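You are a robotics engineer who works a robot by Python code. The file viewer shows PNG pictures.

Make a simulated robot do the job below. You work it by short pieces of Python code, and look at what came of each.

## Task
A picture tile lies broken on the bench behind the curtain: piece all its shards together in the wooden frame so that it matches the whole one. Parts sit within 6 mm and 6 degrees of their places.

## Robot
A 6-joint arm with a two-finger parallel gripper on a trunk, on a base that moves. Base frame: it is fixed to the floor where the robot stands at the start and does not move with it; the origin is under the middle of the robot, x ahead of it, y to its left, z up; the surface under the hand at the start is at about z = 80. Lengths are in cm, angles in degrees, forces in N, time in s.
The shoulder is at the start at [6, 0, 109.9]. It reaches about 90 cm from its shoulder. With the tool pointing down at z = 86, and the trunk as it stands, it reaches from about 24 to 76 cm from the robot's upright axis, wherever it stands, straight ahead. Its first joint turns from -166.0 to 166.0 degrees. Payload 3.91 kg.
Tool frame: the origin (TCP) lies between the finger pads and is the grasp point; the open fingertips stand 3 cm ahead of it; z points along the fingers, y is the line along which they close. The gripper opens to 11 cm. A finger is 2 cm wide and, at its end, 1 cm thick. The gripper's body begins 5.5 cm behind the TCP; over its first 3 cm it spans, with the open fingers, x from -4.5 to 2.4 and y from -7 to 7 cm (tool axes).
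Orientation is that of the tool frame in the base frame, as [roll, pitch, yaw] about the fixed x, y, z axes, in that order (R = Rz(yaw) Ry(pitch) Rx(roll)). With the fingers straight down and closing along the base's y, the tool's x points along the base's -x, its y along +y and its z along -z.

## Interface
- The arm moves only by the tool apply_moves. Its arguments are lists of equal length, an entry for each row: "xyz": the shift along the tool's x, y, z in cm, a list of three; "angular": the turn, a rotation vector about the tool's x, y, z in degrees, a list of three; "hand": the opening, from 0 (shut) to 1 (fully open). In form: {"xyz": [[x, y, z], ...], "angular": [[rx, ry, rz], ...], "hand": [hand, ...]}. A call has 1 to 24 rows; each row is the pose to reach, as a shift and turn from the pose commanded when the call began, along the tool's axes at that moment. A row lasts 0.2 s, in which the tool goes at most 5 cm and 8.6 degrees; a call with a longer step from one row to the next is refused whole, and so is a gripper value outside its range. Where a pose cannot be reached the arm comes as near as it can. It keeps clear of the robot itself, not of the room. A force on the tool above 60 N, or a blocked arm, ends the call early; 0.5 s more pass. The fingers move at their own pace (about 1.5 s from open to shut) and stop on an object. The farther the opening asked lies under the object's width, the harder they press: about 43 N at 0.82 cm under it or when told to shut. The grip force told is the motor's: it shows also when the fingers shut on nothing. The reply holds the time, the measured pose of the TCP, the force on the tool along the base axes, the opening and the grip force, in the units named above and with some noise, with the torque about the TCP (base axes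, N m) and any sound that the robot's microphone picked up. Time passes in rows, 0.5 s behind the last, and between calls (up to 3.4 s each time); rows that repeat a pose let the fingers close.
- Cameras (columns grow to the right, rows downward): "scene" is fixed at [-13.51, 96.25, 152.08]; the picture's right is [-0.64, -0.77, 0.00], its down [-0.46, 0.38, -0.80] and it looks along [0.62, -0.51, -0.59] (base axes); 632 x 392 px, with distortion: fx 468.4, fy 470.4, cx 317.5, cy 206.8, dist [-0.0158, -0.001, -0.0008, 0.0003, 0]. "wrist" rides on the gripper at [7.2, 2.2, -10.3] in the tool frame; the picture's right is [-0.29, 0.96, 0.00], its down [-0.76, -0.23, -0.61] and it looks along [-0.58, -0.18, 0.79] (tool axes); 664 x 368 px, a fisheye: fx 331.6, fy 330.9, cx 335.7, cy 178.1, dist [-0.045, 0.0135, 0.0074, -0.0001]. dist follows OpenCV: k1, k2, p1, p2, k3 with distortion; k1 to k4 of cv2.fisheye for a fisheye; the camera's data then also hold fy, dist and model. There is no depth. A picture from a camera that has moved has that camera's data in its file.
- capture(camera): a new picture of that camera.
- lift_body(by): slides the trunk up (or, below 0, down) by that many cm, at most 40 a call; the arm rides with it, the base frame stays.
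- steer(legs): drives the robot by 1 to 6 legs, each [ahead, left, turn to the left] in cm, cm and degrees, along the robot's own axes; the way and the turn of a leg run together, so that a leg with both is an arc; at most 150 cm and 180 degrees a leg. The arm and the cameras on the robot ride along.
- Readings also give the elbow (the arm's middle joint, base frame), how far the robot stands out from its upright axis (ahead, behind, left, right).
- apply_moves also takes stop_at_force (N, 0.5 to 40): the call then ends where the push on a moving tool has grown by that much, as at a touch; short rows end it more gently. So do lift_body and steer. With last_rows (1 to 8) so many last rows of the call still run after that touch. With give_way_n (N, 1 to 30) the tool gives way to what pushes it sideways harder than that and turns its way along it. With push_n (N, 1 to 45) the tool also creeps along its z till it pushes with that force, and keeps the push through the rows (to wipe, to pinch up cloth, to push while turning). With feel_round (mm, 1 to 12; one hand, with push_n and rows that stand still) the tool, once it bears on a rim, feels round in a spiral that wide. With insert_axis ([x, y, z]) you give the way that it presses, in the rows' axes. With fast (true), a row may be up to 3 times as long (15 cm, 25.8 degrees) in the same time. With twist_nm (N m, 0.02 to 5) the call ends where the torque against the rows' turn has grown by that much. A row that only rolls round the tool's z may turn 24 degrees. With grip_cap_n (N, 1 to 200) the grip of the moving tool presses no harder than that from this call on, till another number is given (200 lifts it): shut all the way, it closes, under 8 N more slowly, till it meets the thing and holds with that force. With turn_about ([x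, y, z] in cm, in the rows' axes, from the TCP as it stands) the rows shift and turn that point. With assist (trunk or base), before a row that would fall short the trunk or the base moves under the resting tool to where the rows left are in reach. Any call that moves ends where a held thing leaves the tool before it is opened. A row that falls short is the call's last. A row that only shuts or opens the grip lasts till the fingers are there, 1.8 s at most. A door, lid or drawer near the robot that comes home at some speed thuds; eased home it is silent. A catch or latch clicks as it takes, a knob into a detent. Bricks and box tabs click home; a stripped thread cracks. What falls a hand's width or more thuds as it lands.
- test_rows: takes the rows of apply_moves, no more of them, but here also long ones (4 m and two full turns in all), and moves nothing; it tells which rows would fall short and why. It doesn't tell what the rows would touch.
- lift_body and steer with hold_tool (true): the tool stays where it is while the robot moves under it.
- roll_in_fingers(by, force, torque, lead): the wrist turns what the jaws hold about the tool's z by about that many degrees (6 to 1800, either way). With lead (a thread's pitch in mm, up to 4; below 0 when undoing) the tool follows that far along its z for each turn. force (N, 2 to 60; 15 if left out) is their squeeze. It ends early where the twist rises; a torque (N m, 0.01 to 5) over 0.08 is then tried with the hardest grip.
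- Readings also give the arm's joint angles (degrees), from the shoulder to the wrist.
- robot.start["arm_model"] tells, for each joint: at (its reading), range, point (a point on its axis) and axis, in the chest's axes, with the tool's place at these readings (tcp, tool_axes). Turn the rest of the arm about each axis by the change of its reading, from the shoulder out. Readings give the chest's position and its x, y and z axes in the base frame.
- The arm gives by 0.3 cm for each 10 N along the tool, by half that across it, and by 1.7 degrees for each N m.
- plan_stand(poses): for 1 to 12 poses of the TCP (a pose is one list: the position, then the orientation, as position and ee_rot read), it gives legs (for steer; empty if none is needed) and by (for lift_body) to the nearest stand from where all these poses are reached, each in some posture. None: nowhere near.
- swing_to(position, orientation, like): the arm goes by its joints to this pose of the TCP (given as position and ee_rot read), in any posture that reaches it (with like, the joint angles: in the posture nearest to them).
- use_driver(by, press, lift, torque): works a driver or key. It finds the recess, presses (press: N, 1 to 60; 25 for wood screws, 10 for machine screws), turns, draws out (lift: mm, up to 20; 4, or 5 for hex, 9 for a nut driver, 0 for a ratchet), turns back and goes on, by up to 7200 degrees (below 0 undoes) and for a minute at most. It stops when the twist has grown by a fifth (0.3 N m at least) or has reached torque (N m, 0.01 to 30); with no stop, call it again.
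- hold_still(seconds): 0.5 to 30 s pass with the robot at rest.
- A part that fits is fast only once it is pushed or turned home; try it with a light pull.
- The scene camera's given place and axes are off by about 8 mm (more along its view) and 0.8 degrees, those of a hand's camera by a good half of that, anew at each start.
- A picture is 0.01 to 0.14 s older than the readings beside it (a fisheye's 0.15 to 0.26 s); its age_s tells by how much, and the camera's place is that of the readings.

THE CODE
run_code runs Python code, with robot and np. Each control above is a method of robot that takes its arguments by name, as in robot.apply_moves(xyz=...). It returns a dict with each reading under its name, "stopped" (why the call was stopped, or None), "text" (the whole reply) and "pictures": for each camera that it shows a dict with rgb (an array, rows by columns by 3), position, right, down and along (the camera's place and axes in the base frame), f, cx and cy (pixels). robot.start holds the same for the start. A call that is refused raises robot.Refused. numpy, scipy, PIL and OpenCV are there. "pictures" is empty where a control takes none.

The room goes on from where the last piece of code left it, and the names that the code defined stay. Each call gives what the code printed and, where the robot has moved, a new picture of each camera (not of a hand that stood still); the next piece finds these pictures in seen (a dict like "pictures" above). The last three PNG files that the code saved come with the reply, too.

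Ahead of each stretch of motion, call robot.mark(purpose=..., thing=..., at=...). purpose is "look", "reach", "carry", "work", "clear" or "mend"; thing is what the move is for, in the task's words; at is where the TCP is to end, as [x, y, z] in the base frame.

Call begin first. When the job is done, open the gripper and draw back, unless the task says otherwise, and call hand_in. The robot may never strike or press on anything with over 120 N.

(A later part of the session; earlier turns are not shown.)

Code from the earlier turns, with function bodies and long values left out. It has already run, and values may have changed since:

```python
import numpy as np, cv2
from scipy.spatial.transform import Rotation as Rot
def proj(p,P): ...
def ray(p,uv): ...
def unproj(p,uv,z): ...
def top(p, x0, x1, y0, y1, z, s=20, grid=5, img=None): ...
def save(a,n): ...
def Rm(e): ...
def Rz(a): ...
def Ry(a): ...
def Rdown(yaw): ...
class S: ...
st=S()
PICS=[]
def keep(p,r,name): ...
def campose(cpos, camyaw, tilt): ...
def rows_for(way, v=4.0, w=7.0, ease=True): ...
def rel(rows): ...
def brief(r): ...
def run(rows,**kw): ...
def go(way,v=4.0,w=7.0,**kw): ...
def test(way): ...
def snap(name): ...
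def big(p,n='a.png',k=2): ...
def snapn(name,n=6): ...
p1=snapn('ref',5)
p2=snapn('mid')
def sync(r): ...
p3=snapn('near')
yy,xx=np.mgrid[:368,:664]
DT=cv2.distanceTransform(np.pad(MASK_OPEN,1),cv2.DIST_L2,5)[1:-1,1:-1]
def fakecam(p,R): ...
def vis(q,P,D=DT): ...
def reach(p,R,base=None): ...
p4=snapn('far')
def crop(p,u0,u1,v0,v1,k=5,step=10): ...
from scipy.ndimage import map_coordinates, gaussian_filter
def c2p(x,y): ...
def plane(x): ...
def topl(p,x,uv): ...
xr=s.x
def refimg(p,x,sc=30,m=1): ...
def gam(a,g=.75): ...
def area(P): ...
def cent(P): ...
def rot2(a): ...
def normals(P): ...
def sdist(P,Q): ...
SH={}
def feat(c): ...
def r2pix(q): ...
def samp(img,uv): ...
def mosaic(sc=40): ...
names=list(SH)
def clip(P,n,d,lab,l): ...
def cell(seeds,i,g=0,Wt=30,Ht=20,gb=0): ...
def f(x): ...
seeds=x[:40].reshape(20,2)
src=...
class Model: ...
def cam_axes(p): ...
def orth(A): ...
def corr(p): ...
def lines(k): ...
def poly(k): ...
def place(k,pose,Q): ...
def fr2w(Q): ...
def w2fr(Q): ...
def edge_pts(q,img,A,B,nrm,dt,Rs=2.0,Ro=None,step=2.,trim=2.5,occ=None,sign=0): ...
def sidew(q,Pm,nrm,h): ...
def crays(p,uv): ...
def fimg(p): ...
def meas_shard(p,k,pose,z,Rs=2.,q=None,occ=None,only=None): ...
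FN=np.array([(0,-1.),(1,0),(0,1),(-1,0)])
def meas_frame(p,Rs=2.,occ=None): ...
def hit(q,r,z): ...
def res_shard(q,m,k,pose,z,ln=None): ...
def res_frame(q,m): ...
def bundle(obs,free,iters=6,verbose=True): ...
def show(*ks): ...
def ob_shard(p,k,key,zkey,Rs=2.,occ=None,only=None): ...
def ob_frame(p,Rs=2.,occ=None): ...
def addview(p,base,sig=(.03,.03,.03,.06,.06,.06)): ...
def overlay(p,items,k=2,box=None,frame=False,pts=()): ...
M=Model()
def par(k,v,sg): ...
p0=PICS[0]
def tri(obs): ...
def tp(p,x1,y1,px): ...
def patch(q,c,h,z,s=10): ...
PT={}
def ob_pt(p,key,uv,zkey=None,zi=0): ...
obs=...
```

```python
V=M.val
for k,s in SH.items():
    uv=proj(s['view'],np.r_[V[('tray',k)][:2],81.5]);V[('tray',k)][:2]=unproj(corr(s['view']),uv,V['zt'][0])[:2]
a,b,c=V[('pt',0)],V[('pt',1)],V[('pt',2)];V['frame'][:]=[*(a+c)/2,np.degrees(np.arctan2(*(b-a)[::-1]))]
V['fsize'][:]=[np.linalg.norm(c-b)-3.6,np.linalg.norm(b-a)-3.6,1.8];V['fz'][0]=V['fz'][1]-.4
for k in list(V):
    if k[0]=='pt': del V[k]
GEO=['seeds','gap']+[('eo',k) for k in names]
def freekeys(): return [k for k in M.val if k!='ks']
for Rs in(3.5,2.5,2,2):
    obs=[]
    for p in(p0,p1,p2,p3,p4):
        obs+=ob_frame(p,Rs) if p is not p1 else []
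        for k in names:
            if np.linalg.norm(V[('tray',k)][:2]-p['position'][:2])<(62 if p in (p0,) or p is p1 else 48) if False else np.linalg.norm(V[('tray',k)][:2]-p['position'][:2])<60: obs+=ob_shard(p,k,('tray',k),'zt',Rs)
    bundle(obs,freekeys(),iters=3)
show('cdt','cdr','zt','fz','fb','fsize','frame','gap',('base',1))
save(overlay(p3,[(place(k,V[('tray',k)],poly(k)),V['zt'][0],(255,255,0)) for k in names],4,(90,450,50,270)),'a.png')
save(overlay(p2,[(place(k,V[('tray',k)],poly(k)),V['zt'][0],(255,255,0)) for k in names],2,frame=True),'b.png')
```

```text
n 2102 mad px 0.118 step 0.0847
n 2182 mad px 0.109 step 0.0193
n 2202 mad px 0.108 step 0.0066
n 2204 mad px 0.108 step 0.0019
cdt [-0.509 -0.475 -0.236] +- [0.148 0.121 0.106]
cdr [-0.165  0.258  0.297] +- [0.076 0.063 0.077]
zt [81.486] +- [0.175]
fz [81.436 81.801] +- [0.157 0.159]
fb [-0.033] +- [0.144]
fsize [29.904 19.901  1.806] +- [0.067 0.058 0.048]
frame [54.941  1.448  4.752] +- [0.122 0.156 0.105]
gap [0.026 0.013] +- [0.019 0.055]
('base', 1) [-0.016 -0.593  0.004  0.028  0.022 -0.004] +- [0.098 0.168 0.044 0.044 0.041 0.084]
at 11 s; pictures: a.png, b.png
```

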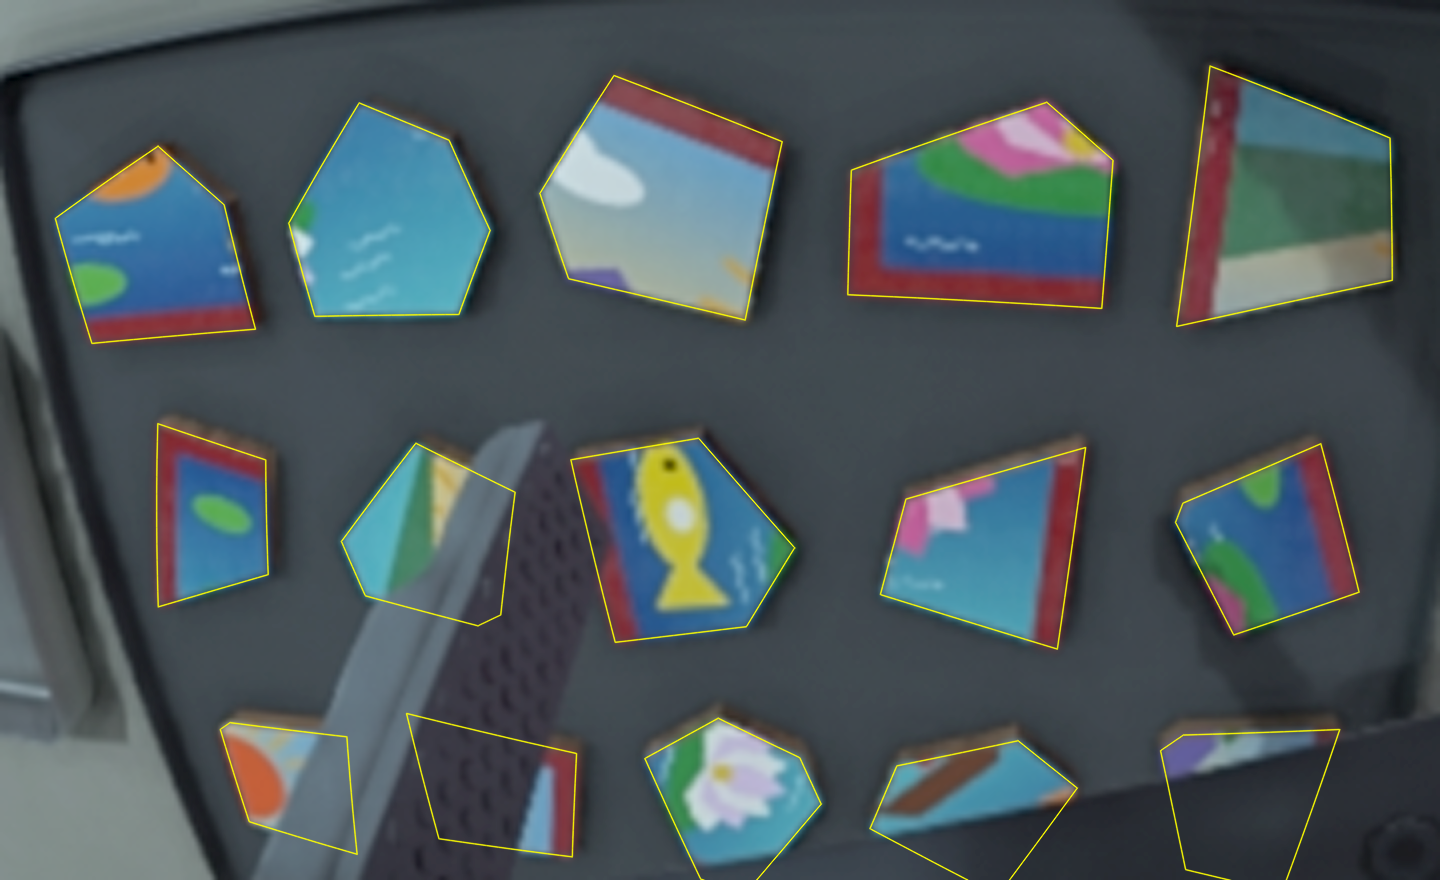

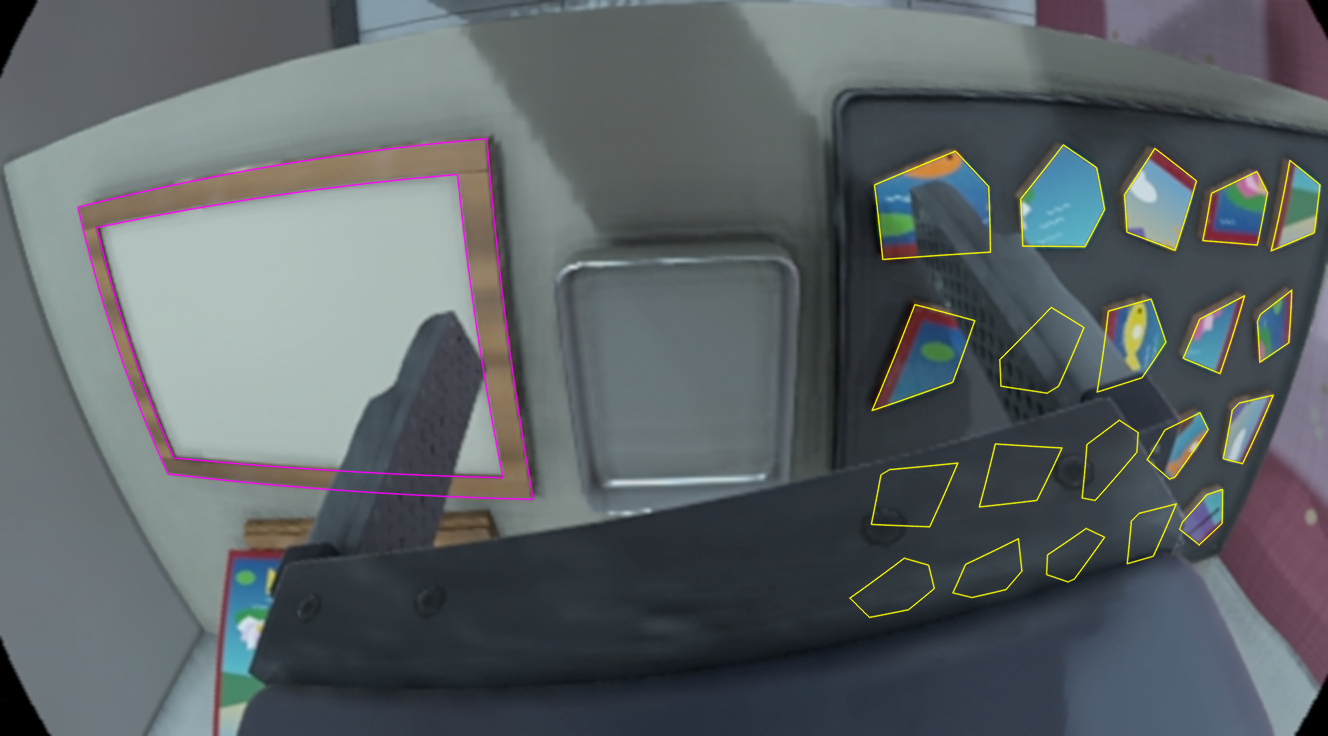

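```python
def toolcam(p):
    q=corr(dict(p,name='x',base=-1));R=Rm(p['rot']);return R.T@(p['position']-p['tcp']),R.T@cam_axes(p)
for p in(p0,p1,p2,p3,p4): a,b=toolcam(p);print(p['name'],a.round(2),b.T.round(4).ravel())
qn=fakecam(np.zeros(3),np.eye(3));qn['name']='x';qn['base']=-1;qc=corr(qn)
FP=np.array([[1,5.5,3],[-1,5.5,3],[1,6.5,3],[1,-5.5,3],[-1,-5.5,3],[1,-6.5,3],[-1,5.5,0],[1,5.5,0],[-1,-5.5,0],[1,-5.5,0]],float)
print(np.c_[proj(qn,FP),proj(qc,FP)].round(1))
avg=dict(rgb=np.mean([gam(p['rgb'],.6) for p in(p1,p2,p3,p4)],0).astype(np.uint8))
save(np.hstack([gam(crop(p2,435,535,75,215,6),.6),gam(crop(p2,165,265,140,280,6),.6)]),'a.png')
save(np.hstack([gam(crop(p0,435,535,75,215,6),.6),gam(crop(p0,165,265,140,280,6),.6)]),'b.png')
```

```text
start [  7.1    2.15 -10.33] [-0.2909  0.9568 -0.0011 -0.7591 -0.2316 -0.6084 -0.5823 -0.1762  0.7937]
ref [  7.09   2.06 -10.09] [-0.2892  0.9573 -0.0024 -0.7586 -0.2306 -0.6094 -0.5838 -0.1744  0.7929]
mid [  7.19   2.2  -10.46] [-2.898e-01  9.571e-01  3.000e-04 -7.602e-01 -2.299e-01 -6.076e-01
 -5.815e-01 -1.763e-01  7.942e-01]
near [  6.89   2.32 -10.32] [-2.909e-01  9.567e-01  2.000e-04 -7.606e-01 -2.311e-01 -6.068e-01
 -5.805e-01 -1.767e-01  7.950e-01]
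far [  7.1    2.31 -10.4 ] [-2.899e-01  9.571e-01  4.000e-04 -7.595e-01 -2.298e-01 -6.086e-01
 -5.825e-01 -1.766e-01  7.935e-01]
[[447.8  85.1 455.2  95.8]
 [453.  123.1 459.6 132.5]
 [468.1  80.9 475.   91.5]
 [222.6 146.  231.7 155.4]
 [239.9 177.  248.8 185.5]
 [206.4 151.4 215.3 160.6]
 [474.2 158.6 481.3 169. ]
 [471.1 115.4 479.4 128. ]
 [225.7 216.9 236.6 226.5]
 [203.8 183.8 215.2 194.7]]
at 11 s; pictures: a.png, b.png
```

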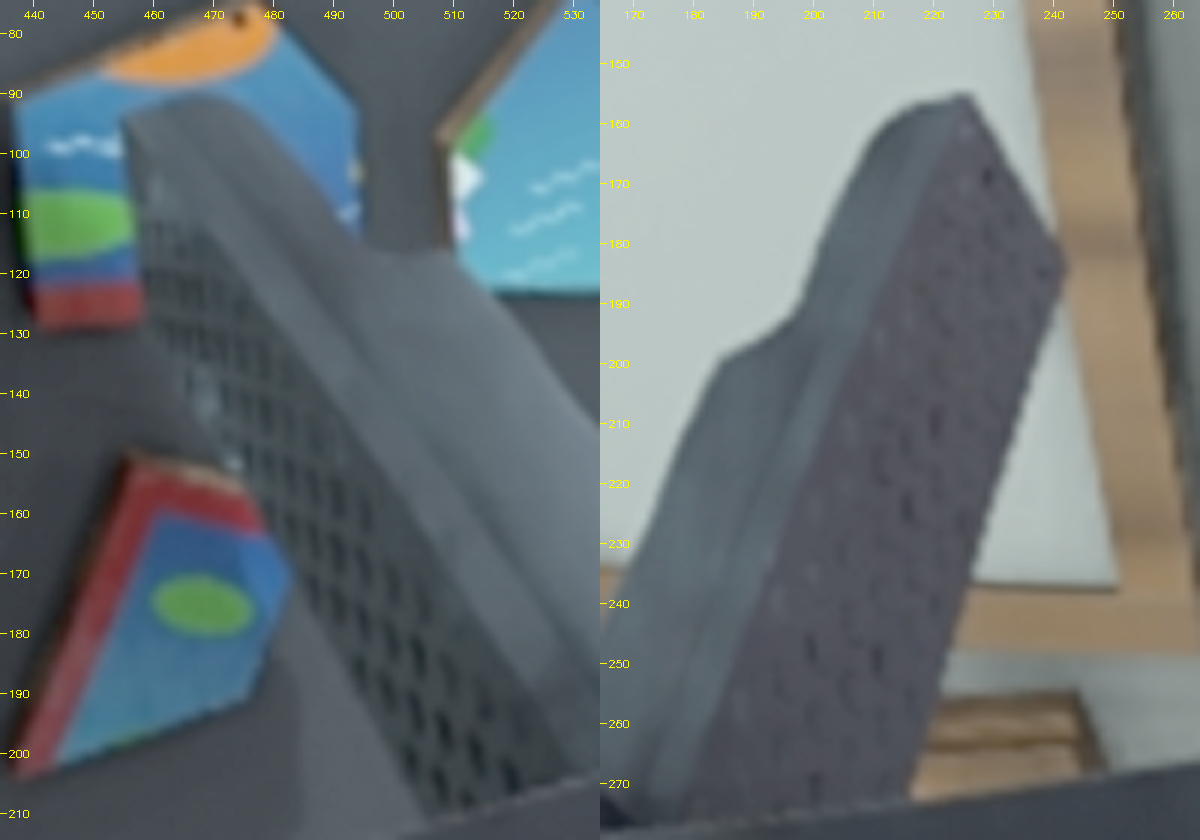

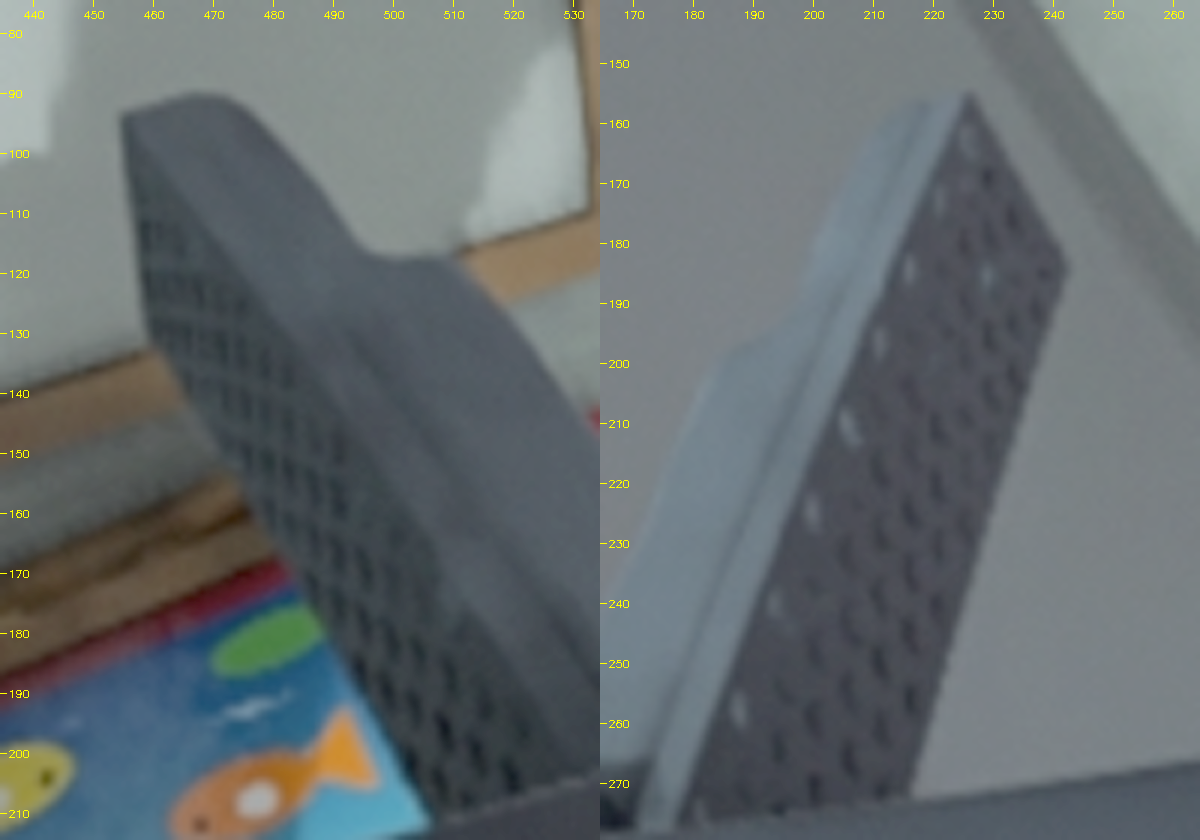

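```python
CAM=np.array([7.2,2.2,-10.3])
az=np.arctan2(2.2,7.2)
CA=orth(np.mean([toolcam(p)[1] for p in(p0,p1,p2,p3,p4)],0));print(CA.T.round(4),np.sin(az),np.cos(az))
Cr,Cd,Ca=CA.T
def tcp_of(p):
    R=orth(cam_axes(p))@CA.T;return p['position']-R@CAM,R
for p,c in((p1,([48,-2,113],12,29)),(p2,([37,27,115],4,-10)),(p4,([45,75,110],0,10))):
    a,R=campose(*c);b,R2=tcp_of(p);print((b-a).round(3),np.degrees(Rot.from_matrix(R2@R.T).as_rotvec()).round(3))
print(tcp_of(p0)[0],tcp_of(p3)[0])
qn=fakecam(np.zeros(3),np.eye(3));qn['name']='x';qn['base']=-1
TIP=np.array([[1,5.5,3],[-1,5.5,3],[1,-5.5,3],[-1,-5.5,3]],float);TUV=np.array([(454.3,93.3),(458.3,129.5),(225.8,154.5),(242.8,184)])
par('tip',[0,0,0],np.array([.05,.03,.05]))
def ob_tip(): return [dict(p=qn,keys=['tip'],sig=.3,fn=lambda q:.4*(proj(q,TIP+M.val['tip']*np.sign(TIP))-TUV).ravel())]
par('ref',xr[:6],np.array([3,3,3,.2,.2,.2]));par('rs',[1],.1)
def ob_ref(p,Rs=2.5):
    q=corr(p);o,R=plane(V['ref']);out=[]
    for inner in(0,1):
        a=(15-.75*inner)*V['rs'][0];b=(10-.75*inner)*V['rs'][0];C=o+np.array([[-a,-b],[a,-b],[a,b],[-a,b]])@R[:,:2].T
        for i in range(4):
            uv,sc,g=edge_pts(q,fimg(p),C[i],C[(i+1)%4],R[:,:2]@FN[i],DT,Rs,step=4,trim=4)
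            if len(uv) and not(i==0 and not inner): out.append((np.full(len(uv),i+4*inner),uv,sc))
    if not out: return []
    e,uv,w=[np.concatenate(x) for x in zip(*out)];r=crays(p,uv)
    def fn(q):
        o,R=plane(V['ref']);d=r@cam_axes(q).T;n=R[:,2];Q=(q['position']+d*(((o-q['position'])@n)/(d@n))[:,None]-o)@R[:,:2]
        return ((Q*FN[e%4]).sum(1)-(np.where(e%2,15,10)-V['rb'][0]*(e//4))*V['rs'][0])*w
    return [dict(p=p,keys=['ref','rs','rb'],fn=fn,uv=uv)]
par('rb',[.75],.1)
def allobs(Rs=2,ref=True):
    obs=ob_tip()
    for p in(p0,p1,p2,p3,p4):
        obs+=ob_frame(p,Rs) if p is not p1 else []
        for k in names:
            if np.linalg.norm(V[('tray',k)][:2]-p['position'][:2])<60: obs+=ob_shard(p,k,('tray',k),'zt',Rs)
    return obs
M.prior['ks']=(np.ones(1),.1)
import copy
for bs in(1,.02):
    M.prior[('base',1)]=(np.zeros(6),np.array([1,1,.05,.05,.05,.6])*bs)
    for it in range(2): bundle(allobs(),list(V),iters=4)
    show('cdt','cdr','tip','ks','zt','fz','fb','fsize','frame','gap',('base',1))
    for p in(p0,p1,p2,p3,p4): print(V[('view',p['name'])].round(3))
```

```text
[[-2.901e-01  9.570e-01 -5.000e-04]
 [-7.596e-01 -2.306e-01 -6.081e-01]
 [-5.821e-01 -1.760e-01  7.938e-01]] 0.2922185355990202 0.956351571051339
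[ 0.029 -0.094  0.04 ] [-0.1   -0.021  0.078]
[-0.067 -0.153  0.29 ] [-0.275 -0.017  0.123]
[0.058 0.074 0.048] [-0.255  0.075 -0.165]
[ 46.06464554  -8.12130426 110.80956218] [ 36.92559562  67.5116903  103.80203755]
n 2212 mad px 0.112 step 0.029
n 2211 mad px 0.115 step 0.0185
cdt [-0.37  -0.485 -0.13 ] +- [0.032 0.034 0.049]
cdr [-0.369  0.225  0.298] +- [0.036 0.038 0.025]
tip [-0.017  0.035  0.008] +- [0.022 0.025 0.046]
ks [1.007] +- [0.009]
zt [81.43] +- [0.108]
fz [81.355 81.728] +- [0.099 0.099]
fb [-0.043] +- [0.144]
fsize [29.969 19.98   1.802] +- [0.069 0.058 0.047]
frame [55.117  1.541  4.716] +- [0.055 0.051 0.074]
gap [0.039 0.044] +- [0.027 0.067]
('base', 1) [ 0.016 -0.683  0.001  0.039  0.046  0.071] +- [0.061 0.152 0.043 0.044 0.04  0.081]
[-0.01   0.012  0.016  0.018 -0.003  0.033]
[ 0.002 -0.006 -0.012 -0.06   0.031 -0.023]
[ 0.009 -0.004 -0.004 -0.005  0.012  0.008]
[ 0.005 -0.014  0.021  0.004 -0.017 -0.022]
[-0.005  0.013 -0.021  0.058  0.061  0.009]
n 2209 mad px 0.121 step 0.0175
n 2201 mad px 0.122 step 0.0134
cdt [-0.314 -0.54   0.02 ] +- [0.023 0.033 0.047]
cdr [-0.419  0.216  0.205] +- [0.031 0.032 0.023]
tip [-0.021  0.034  0.037] +- [0.021 0.021 0.046]
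ks [1.012] +- [0.009]
zt [80.98] +- [0.066]
fz [81.032 81.406] +- [0.078 0.075]
fb [-0.044] +- [0.144]
fsize [30.085 20.096  1.813] +- [0.059 0.053 0.047]
frame [55.331  1.587  4.765] +- [0.044 0.045 0.069]
gap [0.02 0.04] +- [0.026 0.067]
('base', 1) [-0.01  -0.012 -0.     0.     0.    -0.001] +- [0.019 0.02  0.001 0.001 0.001 0.012]
[-0.018  0.011  0.024  0.035  0.001  0.023]
[ 0.015 -0.018 -0.021 -0.115  0.01  -0.084]
[ 0.025  0.035  0.012  0.113 -0.009  0.011]
[-0.02  -0.052  0.032 -0.067  0.059 -0.055]
[-0.002  0.024 -0.047  0.13   0.101  0.033]
at 11 s; pictures: none, as the robot has not moved
```

```python
M.prior[('base',1)]=(np.zeros(6),np.array([.5,.5,.05,.05,.05,.3]))
bundle(allobs(),list(V),iters=4)
e1=unproj(corr(p2),np.array([[3,81.],[60,53],[160,26]]),80.3)[:,:2];e2=unproj(corr(p3),np.array([[100,28.],[250,11],[400,19],[496,35]]),80.3)[:,:2];print(e1,e2)
E=np.vstack([e1,e2]);ce=np.polyfit(E[:,1],E[:,0],1);print(ce,np.polyval(ce,E[:,1])-E[:,0])
def grasps(k):
    P=poly(k);N,D=lines(k);c=cent(P);out=[]
    for i in range(len(P)):
        n=N[i];t=np.array([-n[1],n[0]]);a,b=P[i]@t,P[(i+1)%len(P)]@t
        if b-a<1.5: continue
        for s in np.arange(a,b,.05):
            Q,l=clip(P,t,s+1,list(range(len(P))),-1);Q,l=clip(Q,-t,-(s-1),l,-1)
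            h=Q@n;j=h.argmin();sv=Q[j]@t;w=D[i]-h[j]
            lo,hi=max(a,s-1),min(b,s+1)
            isv=abs(abs(sv-s)-1)>1e-6
            if isv:
                mar=min(sv-lo,hi-sv,1-abs(sv-s));al=0
            else:
                opp=[x for x in(l[j],l[j-1]) if x!=-1][0];al=np.degrees(np.arccos(-N[opp]@n));mar=min(s-1-a,b-s-1)
                if mar<0.1 or al>14: continue
            off=s-c@t
            if isv and mar<.3: continue
            cost=abs(off)+(2*(.7-min(mar,.7)) if isv else .1+al/10)
            out.append(dict(cost=cost,e=i,lab=M.lab[k][i],n=n,pt=t*s+n*(D[i]-w/2),w=w,off=off,mar=mar,al=al,isv=isv))
    best={}
    for g in sorted(out,key=lambda g:g['cost']): best.setdefault(g['e'],g)
    return sorted(best.values(),key=lambda g:g['cost'])
for k in names:
    print(k,'tray',V[('tray',k)].round(1),'dest',fr2w(M.c[k]).round(1),[(g['lab'],round(g['cost'],2),round(g['w'],1),round(g['off'],1),round(g['mar'],1),round(float(g['al']))) for g in grasps(k)[:4]])
```

```text
n 2199 mad px 0.117 step 0.0096
[[ 40.84554073 -27.30314199]
 [ 38.32398866 -10.7596964 ]
 [ 36.88548097   6.77384007]] [[33.44158661 36.66874387]
 [31.22558466 56.68661527]
 [29.5629196  72.12856252]
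 [28.11826362 83.26793079]]
[-0.11193312 37.53495139] [-0.25446357  0.41532908 -0.1087466  -0.01108198 -0.03574276 -0.10154297
  0.09624881]
n1 tray [ 38.   75.  275.7] dest [ 59.1 -10.7] [('f2', np.float64(0.94), np.float64(6.9), np.float64(-0.9), np.float64(0.7), 0), ('R', np.float64(1.19), np.float64(5.8), np.float64(-0.0), np.float64(2.6), 11), ('m4', np.float64(1.2), np.float64(5.7), np.float64(0.0), np.float64(0.7), 11), ('k3', np.float64(1.22), np.float64(7.0), np.float64(1.2), np.float64(0.7), 0)]
n2 tray [39.9 67.3 96.7] dest [46.6 12.4] [('m1', np.float64(0.22), np.float64(6.8), np.float64(0.0), np.float64(0.7), 1), ('L', np.float64(0.23), np.float64(6.8), np.float64(0.0), np.float64(0.1), 1), ('B', np.float64(1.08), np.float64(5.6), np.float64(1.1), np.float64(0.7), 0), ('m2', np.float64(2.1), np.float64(5.9), np.float64(-1.5), np.float64(0.4), 0)]
n3 tray [40.7 58.7 75.5] dest [62.5  2.2] [('k5', np.float64(0.13), np.float64(6.3), np.float64(-0.1), np.float64(0.7), 0), ('f5', np.float64(0.69), np.float64(6.9), np.float64(-0.2), np.float64(0.5), 0), ('f3', np.float64(1.03), np.float64(5.7), np.float64(0.0), np.float64(1.2), 9), ('T', np.float64(1.04), np.float64(5.7), np.float64(0.0), np.float64(1.4), 9)]
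n4 tray [ 42.2  50.5 297.8] dest [53.2 -3.2] [('m4', np.float64(0.21), np.float64(6.3), np.float64(-0.2), np.float64(0.7), 0), ('m3', np.float64(0.49), np.float64(6.0), np.float64(0.5), np.float64(0.7), 0), ('k3', np.float64(0.5), np.float64(6.4), np.float64(0.5), np.float64(0.7), 0), ('n5', np.float64(1.32), np.float64(6.7), np.float64(0.9), np.float64(0.5), 0)]
n5 tray [ 44.2  41.8 100.5] dest [47.9  0.5] [('n4', np.float64(0.24), np.float64(7.4), np.float64(0.2), np.float64(0.7), 0), ('m1', np.float64(0.24), np.float64(6.9), np.float64(-0.0), np.float64(1.1), 1), ('m3', np.float64(0.24), np.float64(6.9), np.float64(-0.0), np.float64(0.1), 1), ('B', np.float64(0.86), np.float64(6.1), np.float64(0.8), np.float64(0.7), 0)]
m1 tray [ 48.1  77.5 210.2] dest [46.9  6.6] [('n2', np.float64(0.6), np.float64(5.2), np.float64(-0.0), np.float64(0.9), 5), ('n5', np.float64(0.61), np.float64(5.3), np.float64(-0.0), np.float64(0.9), 5), ('B', np.float64(0.91), np.float64(4.6), np.float64(0.0), np.float64(1.6), 8), ('f4', np.float64(0.92), np.float64(4.6), np.float64(-0.0), np.float64(1.1), 8)]
m2 tray [ 49.6  69.2 275. ] dest [51.2 14.1] [('n2', np.float64(0.57), np.float64(6.3), np.float64(-0.6), np.float64(0.7), 0), ('f1', np.float64(0.98), np.float64(6.6), np.float64(1.0), np.float64(0.7), 0), ('L', np.float64(1.09), np.float64(5.4), np.float64(-0.0), np.float64(2.2), 10), ('f4', np.float64(1.17), np.float64(5.4), np.float64(0.1), np.float64(0.1), 10)]
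m3 tray [51.1 59.8 14.5] dest [48.5 -6.3] [('B', np.float64(0.07), np.float64(6.3), np.float64(0.1), np.float64(0.7), 0), ('n5', np.float64(0.16), np.float64(6.4), np.float64(0.0), np.float64(0.6), 0), ('m5', np.float64(0.17), np.float64(6.4), np.float64(0.0), np.float64(0.5), 0), ('k3', np.float64(0.63), np.float64(7.1), np.float64(0.6), np.float64(0.7), 0)]
m4 tray [ 52.5  51.9 344.4] dest [58.1 -5. ] [('n4', np.float64(0.18), np.float64(5.5), np.float64(0.2), np.float64(0.7), 0), ('n1', np.float64(0.48), np.float64(6.0), np.float64(-0.4), np.float64(0.7), 0), ('k5', np.float64(0.62), np.float64(5.8), np.float64(-0.6), np.float64(0.7), 0), ('f3', np.float64(1.51), np.float64(6.1), np.float64(-0.0), np.float64(0.6), 14)]
m5 tray [ 53.1  43.4 261.3] dest [ 49.3 -11.9] [('k3', np.float64(0.0), np.float64(6.2), np.float64(-0.0), np.float64(1.0), 0), ('R', np.float64(0.52), np.float64(4.6), np.float64(-0.0), np.float64(2.1), 4), ('m3', np.float64(0.53), np.float64(4.6), np.float64(0.0), np.float64(0.5), 4)]
k1 tray [58.  79.4  2.8] dest [62.3  8.8] [('n3', np.float64(1.29), np.float64(7.3), np.float64(1.2), np.float64(0.7), 0), ('k4', np.float64(1.51), np.float64(7.4), np.float64(-1.5), np.float64(0.7), 0), ('T', np.float64(1.75), np.float64(5.8), np.float64(1.7), np.float64(0.7), 0), ('f5', np.float64(2.1), np.float64(5.9), np.float64(-2.1), np.float64(0.7), 0)]
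k2 tray [ 59.8  70.4 142.8] dest [52.8  3. ] [('f3', np.float64(0.02), np.float64(6.3), np.float64(0.0), np.float64(0.9), 0), ('n5', np.float64(0.36), np.float64(5.7), np.float64(0.4), np.float64(0.7), 0), ('f4', np.float64(0.37), np.float64(6.0), np.float64(-0.4), np.float64(0.7), 0), ('f5', np.float64(0.88), np.float64(5.7), np.float64(0.1), np.float64(0.1), 7)]
k3 tray [ 61.   62.3 348.8] dest [53.9 -9.8] [('n1', np.float64(0.02), np.float64(5.8), np.float64(0.0), np.float64(0.9), 0), ('m5', np.float64(0.23), np.float64(5.3), np.float64(0.2), np.float64(0.7), 0), ('n4', np.float64(0.46), np.float64(7.0), np.float64(-0.0), np.float64(0.5), 0)]
k4 tray [ 62.3  53.7 357.3] dest [61.3 14.6] [('L', np.float64(0.91), np.float64(5.5), np.float64(0.0), np.float64(2.0), 8), ('k1', np.float64(0.92), np.float64(5.5), np.float64(-0.0), np.float64(1.6), 8), ('T', np.float64(1.15), np.float64(6.0), np.float64(-0.0), np.float64(1.4), 10), ('f1', np.float64(1.15), np.float64(6.0), np.float64(0.0), np.float64(1.6), 10)]
k5 tray [ 64.3  45.4 356.7] dest [63.2 -3.3] [('m4', np.float64(1.04), np.float64(5.4), np.float64(-0.0), np.float64(1.2), 9), ('T', np.float64(1.05), np.float64(5.4), np.float64(0.0), np.float64(1.8), 9), ('n3', np.float64(1.18), np.float64(5.6), np.float64(0.0), np.float64(1.1), 11), ('f2', np.float64(1.19), np.float64(5.6), np.float64(-0.0), np.float64(1.2), 11)]
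f1 tray [ 68.3  80.6 233.2] dest [56.1 13.2] [('f5', np.float64(0.52), np.float64(7.0), np.float64(-0.5), np.float64(0.7), 0), ('m2', np.float64(1.02), np.float64(5.7), np.float64(1.0), np.float64(0.7), 0), ('k4', np.float64(1.05), np.float64(5.7), np.float64(-1.0), np.float64(0.7), 0), ('L', np.float64(1.17), np.float64(7.0), np.float64(-0.0), np.float64(0.5), 11)]
f2 tray [69.5 72.5  9.5] dest [63.9 -9.2] [('R', np.float64(0.15), np.float64(6.7), np.float64(-0.0), np.float64(0.1), 0), ('k5', np.float64(0.16), np.float64(6.7), np.float64(0.0), np.float64(1.3), 0), ('n1', np.float64(1.91), np.float64(5.4), np.float64(-1.9), np.float64(0.7), 0), ('T', np.float64(2.06), np.float64(5.5), np.float64(2.0), np.float64(0.7), 0)]
f3 tray [ 71.4  63.9 340.9] dest [57.6  0.8] [('n3', np.float64(0.01), np.float64(5.6), np.float64(0.0), np.float64(0.9), 0), ('f5', np.float64(0.19), np.float64(5.6), np.float64(0.0), np.float64(0.5), 1), ('m4', np.float64(0.2), np.float64(5.6), np.float64(0.0), np.float64(0.2), 1), ('n4', np.float64(0.4), np.float64(6.0), np.float64(-0.4), np.float64(0.7), 0)]
f4 tray [ 72.6  55.6 201. ] dest [51.7  8.3] [('f5', np.float64(0.01), np.float64(6.2), np.float64(-0.0), np.float64(0.8), 0), ('f1', np.float64(0.05), np.float64(7.0), np.float64(-0.0), np.float64(0.7), 0), ('m1', np.float64(0.18), np.float64(6.4), np.float64(-0.2), np.float64(0.7), 0), ('n2', np.float64(0.28), np.float64(6.4), np.float64(-0.0), np.float64(0.6), 0)]
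f5 tray [ 74.2  47.1 122.4] dest [57.6  6.9] [('n3', np.float64(0.0), np.float64(6.9), np.float64(0.0), np.float64(0.9), 0), ('f4', np.float64(0.11), np.float64(6.6), np.float64(0.1), np.float64(0.7), 0), ('f1', np.float64(0.47), np.float64(6.6), np.float64(-0.4), np.float64(0.7), 0), ('k1', np.float64(0.58), np.float64(5.7), np.float64(0.6), np.float64(0.7), 0)]
at 11 s; pictures: none, as the robot has not moved
```

```python
for k in('f1','f2','f3','f5'):
    x,y=V[('tray',k)][:2];d=fr2w(M.c[k])
    print(k,robot.plan_stand(poses=[[x,y,84,180,0,180]])['text'])
    print(k,robot.plan_stand(poses=[[x,y,84,180,0,180],[d[0],d[1],84,180,0,180]])['text'])
```

```text
f1 legs: [[37.5, 82.5, 0.0]]
by: 0.0
f1 legs: [[7.5, 15.0, 0.0]]
by: 0.0
f2 legs: [[7.5, 15.0, 0.0]]
by: 0.0
f2 legs: None
by: None
f3 legs: [[7.5, 15.0, 0.0]]
by: 0.0
f3 legs: [[7.5, 0.0, 0.0]]
by: 0.0
f5 legs: [[7.5, 0.0, 0.0]]
by: 0.0
f5 legs: [[7.5, 0.0, 0.0]]
by: 0.0
at 11 s; pictures: scene, wrist
```

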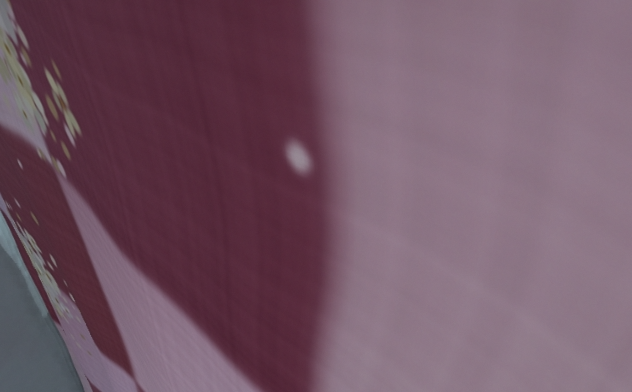

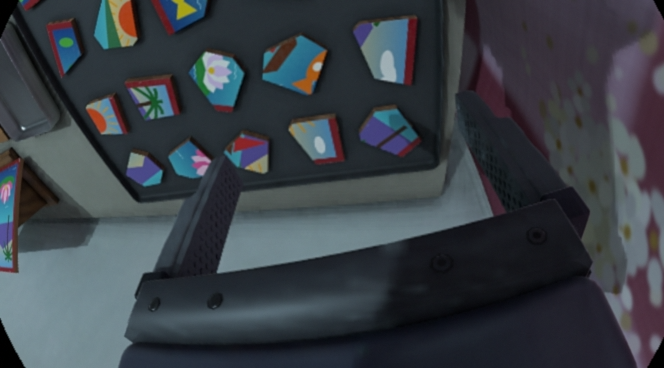

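```python
qc=corr(qn)
def bpx(uv,x): d=ray(qc,np.array(uv,float));return (qc['position']+d*((x-qc['position'][0])/d[:,0])[:,None]).round(2)
print(bpx([(454.3,93.3),(470,90),(482,100),(495,116),(510,117),(530,142),(555,178),(566,187),(577,186),(590,210)],1))
print(bpx([(225.8,154.5),(214,158),(205,172),(198,192),(184,199),(172,225),(156,268),(143,273)],1))
def wrap(a): return (a+180)%360-180
def basexy(): return np.array(st.last['chest position'][:2])
def options(k,b0=None,b1=None):
    b0=basexy() if b0 is None else np.array(b0);b1=b0 if b1 is None else np.array(b1);T=V[('tray',k)];F=V['frame'];out=[]
    for g in grasps(k)[:4]:
        a=place(k,T,g['pt']);b=fr2w(g['pt']);az0=np.degrees(np.arctan2(*(a-b0)[::-1]));az1=np.degrees(np.arctan2(*(b-b1)[::-1]))
        for fl in(0,180):
            ya=np.degrees(np.arctan2(g['n'][1],g['n'][0]))-90+fl   # tool yaw in tile coordinates
            y0=az0-wrap(az0-(ya+T[2]));y1=az1-wrap(az1-(ya+F[2]-90))
            out.append(dict(g,ya=ya,y0=y0,y1=y1,q0=az0-y0,q1=az1-y1,r0=np.linalg.norm(a-b0),r1=np.linalg.norm(b-b1),a=a,b=b))
    return out
def listopt(k,*a):
    O=options(k,*a)
    for i,o in enumerate(O): print(i,o['lab'],'cost %.2f w %.1f off %.1f al %.0f yaw %.0f -> %.0f q6 %.0f -> %.0f r %.1f %.1f'%(o['cost'],o['w'],o['off'],o['al'],o['y0'],o['y1'],o['q0'],o['q1'],o['r0'],o['r1']))
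    return O
O=listopt('n4');O2=listopt('k2')
```

```text
[[ 1.    5.54  3.  ]
 [ 1.    6.31  2.99]
 [ 1.    6.45  1.87]
 [ 1.    6.42  0.43]
 [ 1.    6.95  0.13]
 [ 1.    6.9  -1.63]
 [ 1.    6.81 -3.59]
 [ 1.    6.95 -4.06]
 [ 1.    7.32 -4.16]
 [ 1.    7.19 -5.14]]
[[ 1.   -5.53  2.95]
 [ 1.   -6.25  2.98]
 [ 1.   -6.4   1.88]
 [ 1.   -6.24  0.35]
 [ 1.   -6.96  0.11]
 [ 1.   -6.95 -1.51]
 [ 1.   -6.82 -3.78]
 [ 1.   -7.48 -3.95]]
0 m4 cost 0.21 w 6.3 off -0.2 al 0 yaw -82 -> -105 q6 100 -> 70 r 46.7 68.0
1 m4 cost 0.21 w 6.3 off -0.2 al 0 yaw 98 -> 75 q6 -80 -> -110 r 46.7 68.0
2 m3 cost 0.49 w 6.0 off 0.5 al 0 yaw 149 -> 126 q6 -131 -> -161 r 47.8 68.9
3 m3 cost 0.49 w 6.0 off 0.5 al 0 yaw -31 -> -54 q6 49 -> 19 r 47.8 68.9
4 k3 cost 0.50 w 6.4 off 0.5 al 0 yaw 197 -> -185 q6 -180 -> 151 r 47.7 68.8
5 k3 cost 0.50 w 6.4 off 0.5 al 0 yaw 17 -> -5 q6 0 -> -29 r 47.7 68.8
6 n5 cost 1.32 w 6.7 off 0.9 al 0 yaw 74 -> 51 q6 -57 -> -87 r 46.9 68.5
7 n5 cost 1.32 w 6.7 off 0.9 al 0 yaw -106 -> -129 q6 123 -> 93 r 46.9 68.5
0 f3 cost 0.02 w 6.3 off 0.0 al 0 yaw 115 -> -113 q6 -86 -> 82 r 71.7 64.0
1 f3 cost 0.02 w 6.3 off 0.0 al 0 yaw -65 -> 67 q6 94 -> -98 r 71.7 64.0
2 n5 cost 0.36 w 5.7 off 0.4 al 0 yaw -17 -> 115 q6 46 -> -145 r 70.7 65.0
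3 n5 cost 0.36 w 5.7 off 0.4 al 0 yaw 163 -> -65 q6 -134 -> 35 r 70.7 65.0
4 f4 cost 0.37 w 6.0 off -0.4 al 0 yaw -116 -> 16 q6 145 -> -47 r 70.7 65.0
5 f4 cost 0.37 w 6.0 off -0.4 al 0 yaw 64 -> -164 q6 -35 -> 133 r 70.7 65.0
6 f5 cost 0.88 w 5.7 off 0.1 al 7 yaw 170 -> -58 q6 -141 -> 28 r 71.1 64.6
7 f5 cost 0.88 w 5.7 off 0.1 al 7 yaw -10 -> 122 q6 39 -> -152 r 71.1 64.6
at 11 s; pictures: none, as the robot has not moved
```

```python
def fingermask(width):
    m=np.ones((368,664),np.uint8);qc=corr(qn)
    cv2.fillPoly(m,[np.array([(115,368),(120,335),(133,280),(150,268),(224,268),(330,252),(420,233),(503,210),(556,196),(580,184),(594,210),(594,270),(642,368)])],0)
    m[np.hypot(xx-335.7,yy-178)>356]=0
    for sg in(1,-1):
        for (z0,z1,t0,t1) in((3,2.4,.82,.96),(2.4,.3,.96,.96),(.3,-4,1.46,1.46),(-3.9,-5.5,2,2)):
            B=np.array([[x,sg*(width/2+y),z] for x in(-1.02,1.02) for z,t in((z0,t0),(z1,t1)) for y in(0,t)])
            cv2.fillConvexPoly(m,cv2.convexHull(proj(qc,B).round().astype(np.int32)),0)
    return cv2.distanceTransform(np.pad(m,1),cv2.DIST_L2,5)[1:-1,1:-1]
st.base=1
def look(name,n=4,sig=(.05,.05,.05,.1,.1,.1)):
    p=snapn(name+'#%d'%len(PICS),n);p['dt']=fingermask(st.last['gripper_width']);addview(p,st.base,sig);p['P'],p['R']=tcp_of(p);p['cmd']=(st.p.copy(),st.R.copy())
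    print('tcp',p['P'].round(2),'tilt/yaw err',np.degrees(Rot.from_matrix(p['R']@st.R.T).as_rotvec()).round(2),'vs cmd',(p['P']-st.p).round(2));return p
def resync(p): st.p,st.R=p['P'].copy(),p['R'].copy()
o=O[1];k='n4'
tgt=np.r_[o['a'],87.5]
robot.mark(purpose='reach',thing='shard n4 (water, middle)',at=[*o['a'].round(1),84])
st.p,st.R=tcp_of(p4)
r=go([(tgt,Rdown(o['y0']),(o['w']+1.5)/11)])
p5=look('n4hover')
save(overlay(p5,[(place(j,V[('tray',j)],poly(j)),V['zt'][0],(255,255,0)) for j in names],2),'a.png')
```

```text
t 14.8 pos [41.8, 50.3, 87.31] rot [-179.8, 0.3, -82.5] F [-0.3, -0.2, -0.3] w 7.81 gf 0.0 q [-13.4, 46.2, 0.0, 99.2, 0.5, 34.4, -78.7] base [-2.59, 35.64, 6.1] stopped None
tcp [42.04 50.33 87.29] tilt/yaw err [ 0.35 -0.1  -0.13] vs cmd [ 0.12  0.13 -0.21]
at 15 s; pictures: scene, wrist, a.png
```

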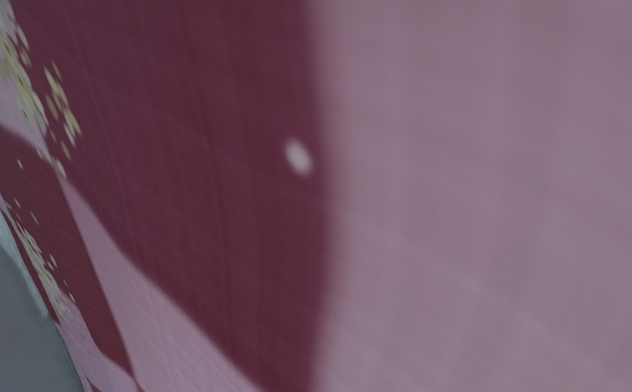

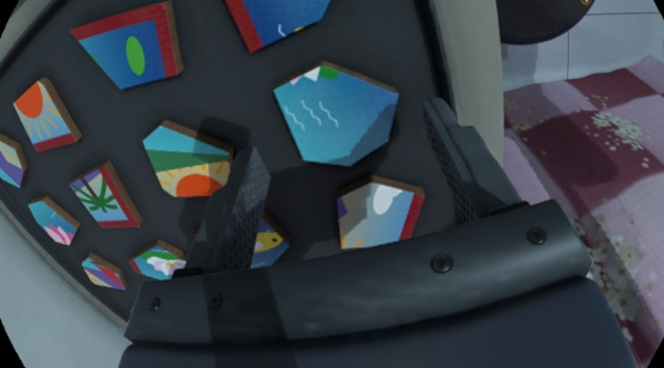

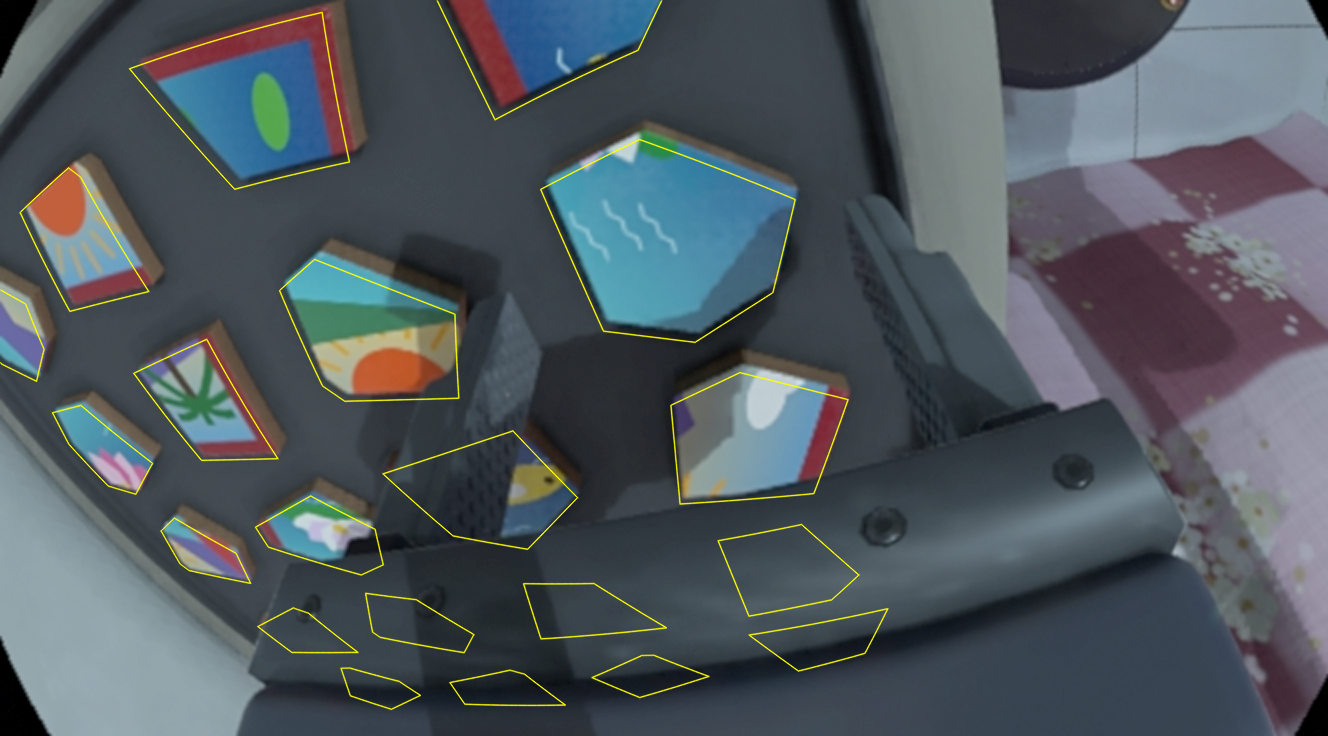

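```python
ONTRAY=set(names)
def edge_score(p,items,dv):
    # mean gradient strength along the model's edges for a trial view offset
    k=('view',p['name']);old=V[k].copy();V[k][:]=dv;q=corr(p);V[k][:]=old
    uv=proj(q,items);ok=(uv[:,0]>3)&(uv[:,0]<660)&(uv[:,1]>3)&(uv[:,1]<364);uv=uv[ok]
    ok=samp(p['dt'],uv)>3;return samp(p['G'],uv[ok]).mean()
def gradimg(p,s=1.2):
    im=cv2.GaussianBlur(np.sqrt(fimg(p)),(0,0),s);gx=cv2.Sobel(im,cv2.CV_32F,1,0);gy=cv2.Sobel(im,cv2.CV_32F,0,1);p['G']=np.sqrt((gx**2+gy**2).sum(-1))
def outline(P,z,step=.3):
    o=[]
    for i in range(len(P)):
        a,b=P[i],P[(i+1)%len(P)];n=max(int(np.linalg.norm(b-a)/step),1);o.append(a+(np.arange(n)[:,None]+.5)/n*(b-a))
    o=np.concatenate(o);return np.c_[o,np.full(len(o),z)]
def acquire(p,pts,rng=.6,zr=(0,),step=.1):
    gradimg(p);best=(-1,None);k=('view',p['name']);v0=V[k].copy()
    for dz in zr:
        for dx in np.arange(-rng,rng+.01,step):
            for dy in np.arange(-rng,rng+.01,step):
                dv=v0+[dx,dy,dz,0,0,0];s=edge_score(p,pts,dv)
                if s>best[0]:best=(s,dv)
    V[k][:]=best[1];return best
def trayobs(p,Rs=2,ks=None,rmax=32):
    ob=[]
    for j in (ks or sorted(ONTRAY)):
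        if np.linalg.norm(V[('tray',j)][:2]-p['position'][:2])<rmax: ob+=ob_shard(p,j,('tray',j),'zt',Rs)
    return ob
def fitview(p,obf,Rss=(3.5,2.5,2),sig=None):
    k=('view',p['name']);pr=M.prior[k]
    if sig is not None: M.prior[k]=(np.zeros(6),np.array(sig))
    for Rs in Rss: ob=obf(Rs);bundle(ob,[k],iters=3,verbose=Rs==Rss[-1])
    M.prior[k]=pr;print('view offset',V[k].round(3));return ob
pts=np.concatenate([outline(place(j,V[('tray',j)],poly(j)),V['zt'][0]) for j in('n4','n5','m5','m4','n3','k5','k4')])
print(acquire(p5,pts,.6,(0,.3,.6)))
ob5=fitview(p5,lambda Rs:trayobs(p5,Rs),sig=(1,1,1,.5,.5,.5))
OBS={'old':allobs(),p5['name']:ob5}
for p in(p0,p1,p2,p3,p4,p5): M.prior[('view',p['name'])]=(np.zeros(6),np.array([.06,.06,.06,.12,.12,.12]))
for it in range(2):
    bundle(sum(OBS.values(),[]),list(V),iters=4);OBS={'old':allobs(),p5['name']:trayobs(p5)}
show('cdt','cdr','tip','ks','zt','fz','fb','fsize','frame','gap',('base',1))
for p in(p0,p1,p2,p3,p4,p5): print(V[('view',p['name'])].round(3))
save(overlay(p5,[(place(j,V[('tray',j)],poly(j)),V['zt'][0]-d,c) for j in('n4','n5','m5','m4','n3','k5','k4') for d,c in((0,(255,255,0)),(.8,(255,0,0)))],3,(0,460,0,270)),'a.png')
```

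```text
(np.float32(11.452622), array([0.1, 0.1, 0.3, 0. , 0. , 0. ]))
n 762 mad px 0.27 step 0.0008
view offset [ 0.137  0.394  0.4   -0.811  0.091 -0.118]
n 2965 mad px 0.119 step 0.0202
n 2950 mad px 0.118 step 0.0114
cdt [-0.318 -0.475 -0.035] +- [0.026 0.036 0.056]
cdr [-0.293  0.215  0.075] +- [0.038 0.046 0.028]
tip [-0.02   0.04   0.004] +- [0.022 0.022 0.048]
ks [1.009] +- [0.008]
zt [80.973] +- [0.097]
fz [81.018 81.372] +- [0.106 0.106]
fb [-0.025] +- [0.144]
fsize [30.096 20.053  1.834] +- [0.083 0.064 0.049]
frame [55.3    1.552  4.933] +- [0.077 0.068 0.097]
gap [0.031 0.034] +- [0.025 0.061]
('base', 1) [-0.026 -0.204  0.017  0.003  0.068  0.081] +- [0.085 0.13  0.044 0.044 0.041 0.104]
[-0.032  0.006  0.047 -0.003 -0.008  0.045]
[ 0.005  0.001 -0.008 -0.051 -0.005 -0.02 ]
[ 0.03  -0.002 -0.06   0.129  0.041  0.01 ]
[-0.034 -0.063  0.037  0.052  0.144 -0.099]
[-0.008  0.048 -0.077  0.242  0.2    0.011]
[ 0.041  0.012  0.064 -0.215  0.126 -0.021]
at 15 s; pictures: a.png
```

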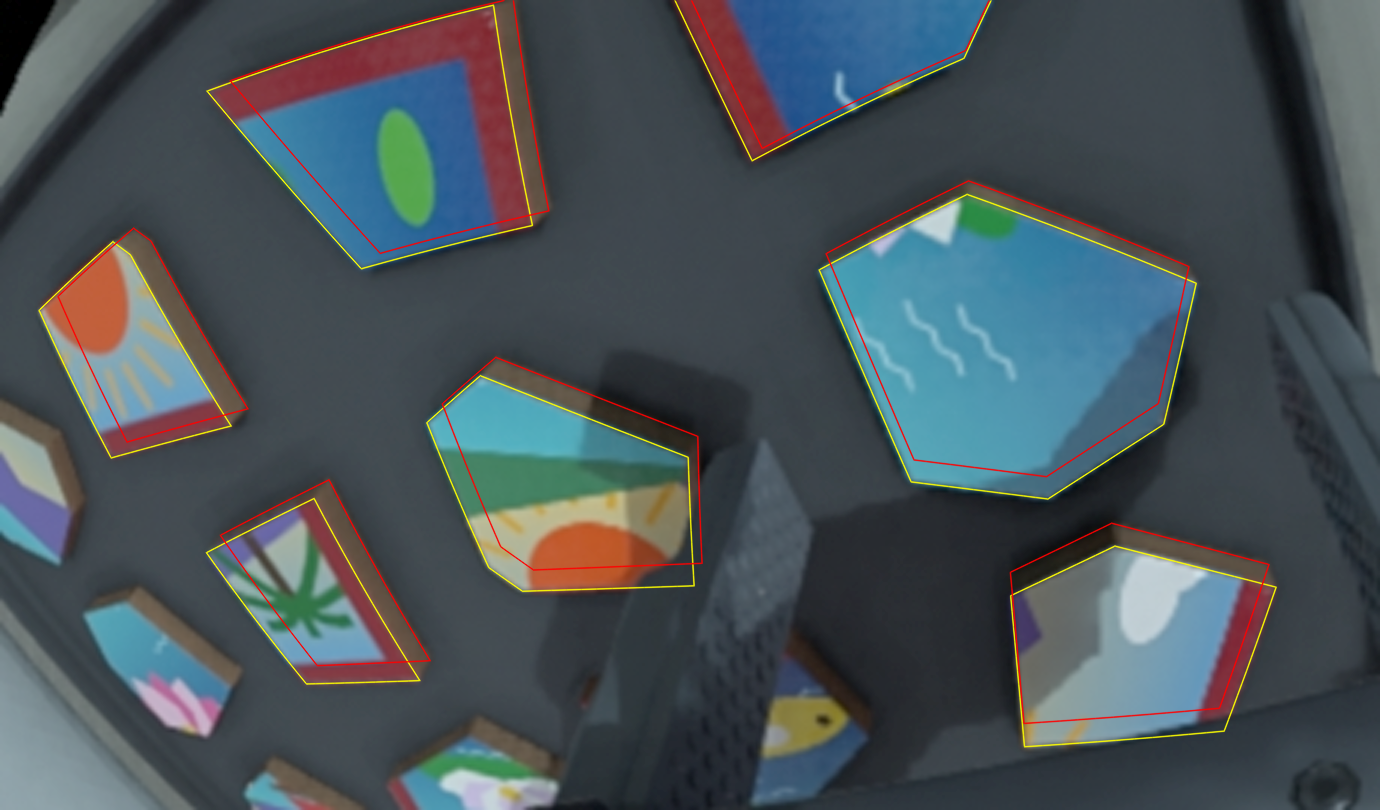

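```python
def true_tool(p):
    q=corr(p);qc=corr(qn);R=cam_axes(q)@cam_axes(qc).T;return q['position']-R@qc['position'],R
def adopt(p):
    st.p,st.R=true_tool(p);st.dz=st.p[2]-p['P'][2]
def grasp_pose(k,o):
    T=V[('tray',k)];a=place(k,T,o['pt']);y=o['y0']+wrap(o['ya']+T[2]-o['y0']);return a,y
def line(p1,R1,h,n):
    return [(st.p+(p1-st.p)*u,st.R@Rot.from_rotvec(Rot.from_matrix(st.R.T@R1).as_rotvec()*u).as_matrix(),h) for u in np.arange(1,n+1)/n]
adopt(p5);a,y=grasp_pose('n4',o);print(st.p,a,y)
R=Rdown(y);h=st.h
rows=[(np.r_[a,z],R,h) for z in(86.5,85.3,84.4,84.0,83.8,83.65,83.55,83.45,83.35,83.25,83.15,83.05,82.95,82.85,82.75,82.65,82.55)]
st0=(st.p.copy(),st.R.copy())
r=run(rows,stop_at_force=3)
p6=look('n4touch')
```

```text
[42.02086559 50.16318973 87.28362856] [41.84471199 50.46115788] 97.84118132675182
time_s: 18.1
position: [41.87, 50.69, 83.36]
ee_rot: [-180.0, 0.2, -81.9]
contact_force: [-0.7, -0.3, 0.0]
wrist_torque: [0.0, 0.01, 0.0]
gripper_width: 7.81
grasp_force: 0.0
joint angles: [-14.0, 52.0, 0.0, 98.4, 0.5, 29.4, -78.6]
elbow: [28.62, 45.9, 134.5]
joints allow a turn about the tool's z of: [250.0, -90.0]
trunk travel left (down, up): [-53.9, 5.1]
robot x, y, heading: [-2.59, 35.64, 6.1]
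stands out: [51.4, 29.6, 29.6, 29.6]
chest position: [-2.63, 35.88, 109.87]
chest axes: [[0.9946, 0.1035, -0.0009], [-0.1035, 0.9946, -0.0007], [0.0008, 0.0008, 1.0]]
stopped in row 11: the force on the tool changed by as much as was asked; the commanded pose now lies on the row's line, as far along as the tool got
t 18.1 pos [41.87, 50.69, 83.36] rot [-180.0, 0.2, -81.9] F [-0.7, -0.3, 0.0] w 7.81 gf 0.0 q [-14.0, 52.0, 0.0, 98.4, 0.5, 29.4, -78.6] base [-2.59, 35.64, 6.1] stopped stopped in row 11: the force on the tool changed by as much as was asked; the commanded pose now lies on the row's line, as far along as the tool got
tcp [41.95 50.54 83.36] tilt/yaw err [-0.06 -0.1   0.01] vs cmd [ 0.08 -0.15 -0.  ]
at 18 s; pictures: scene, wrist
```

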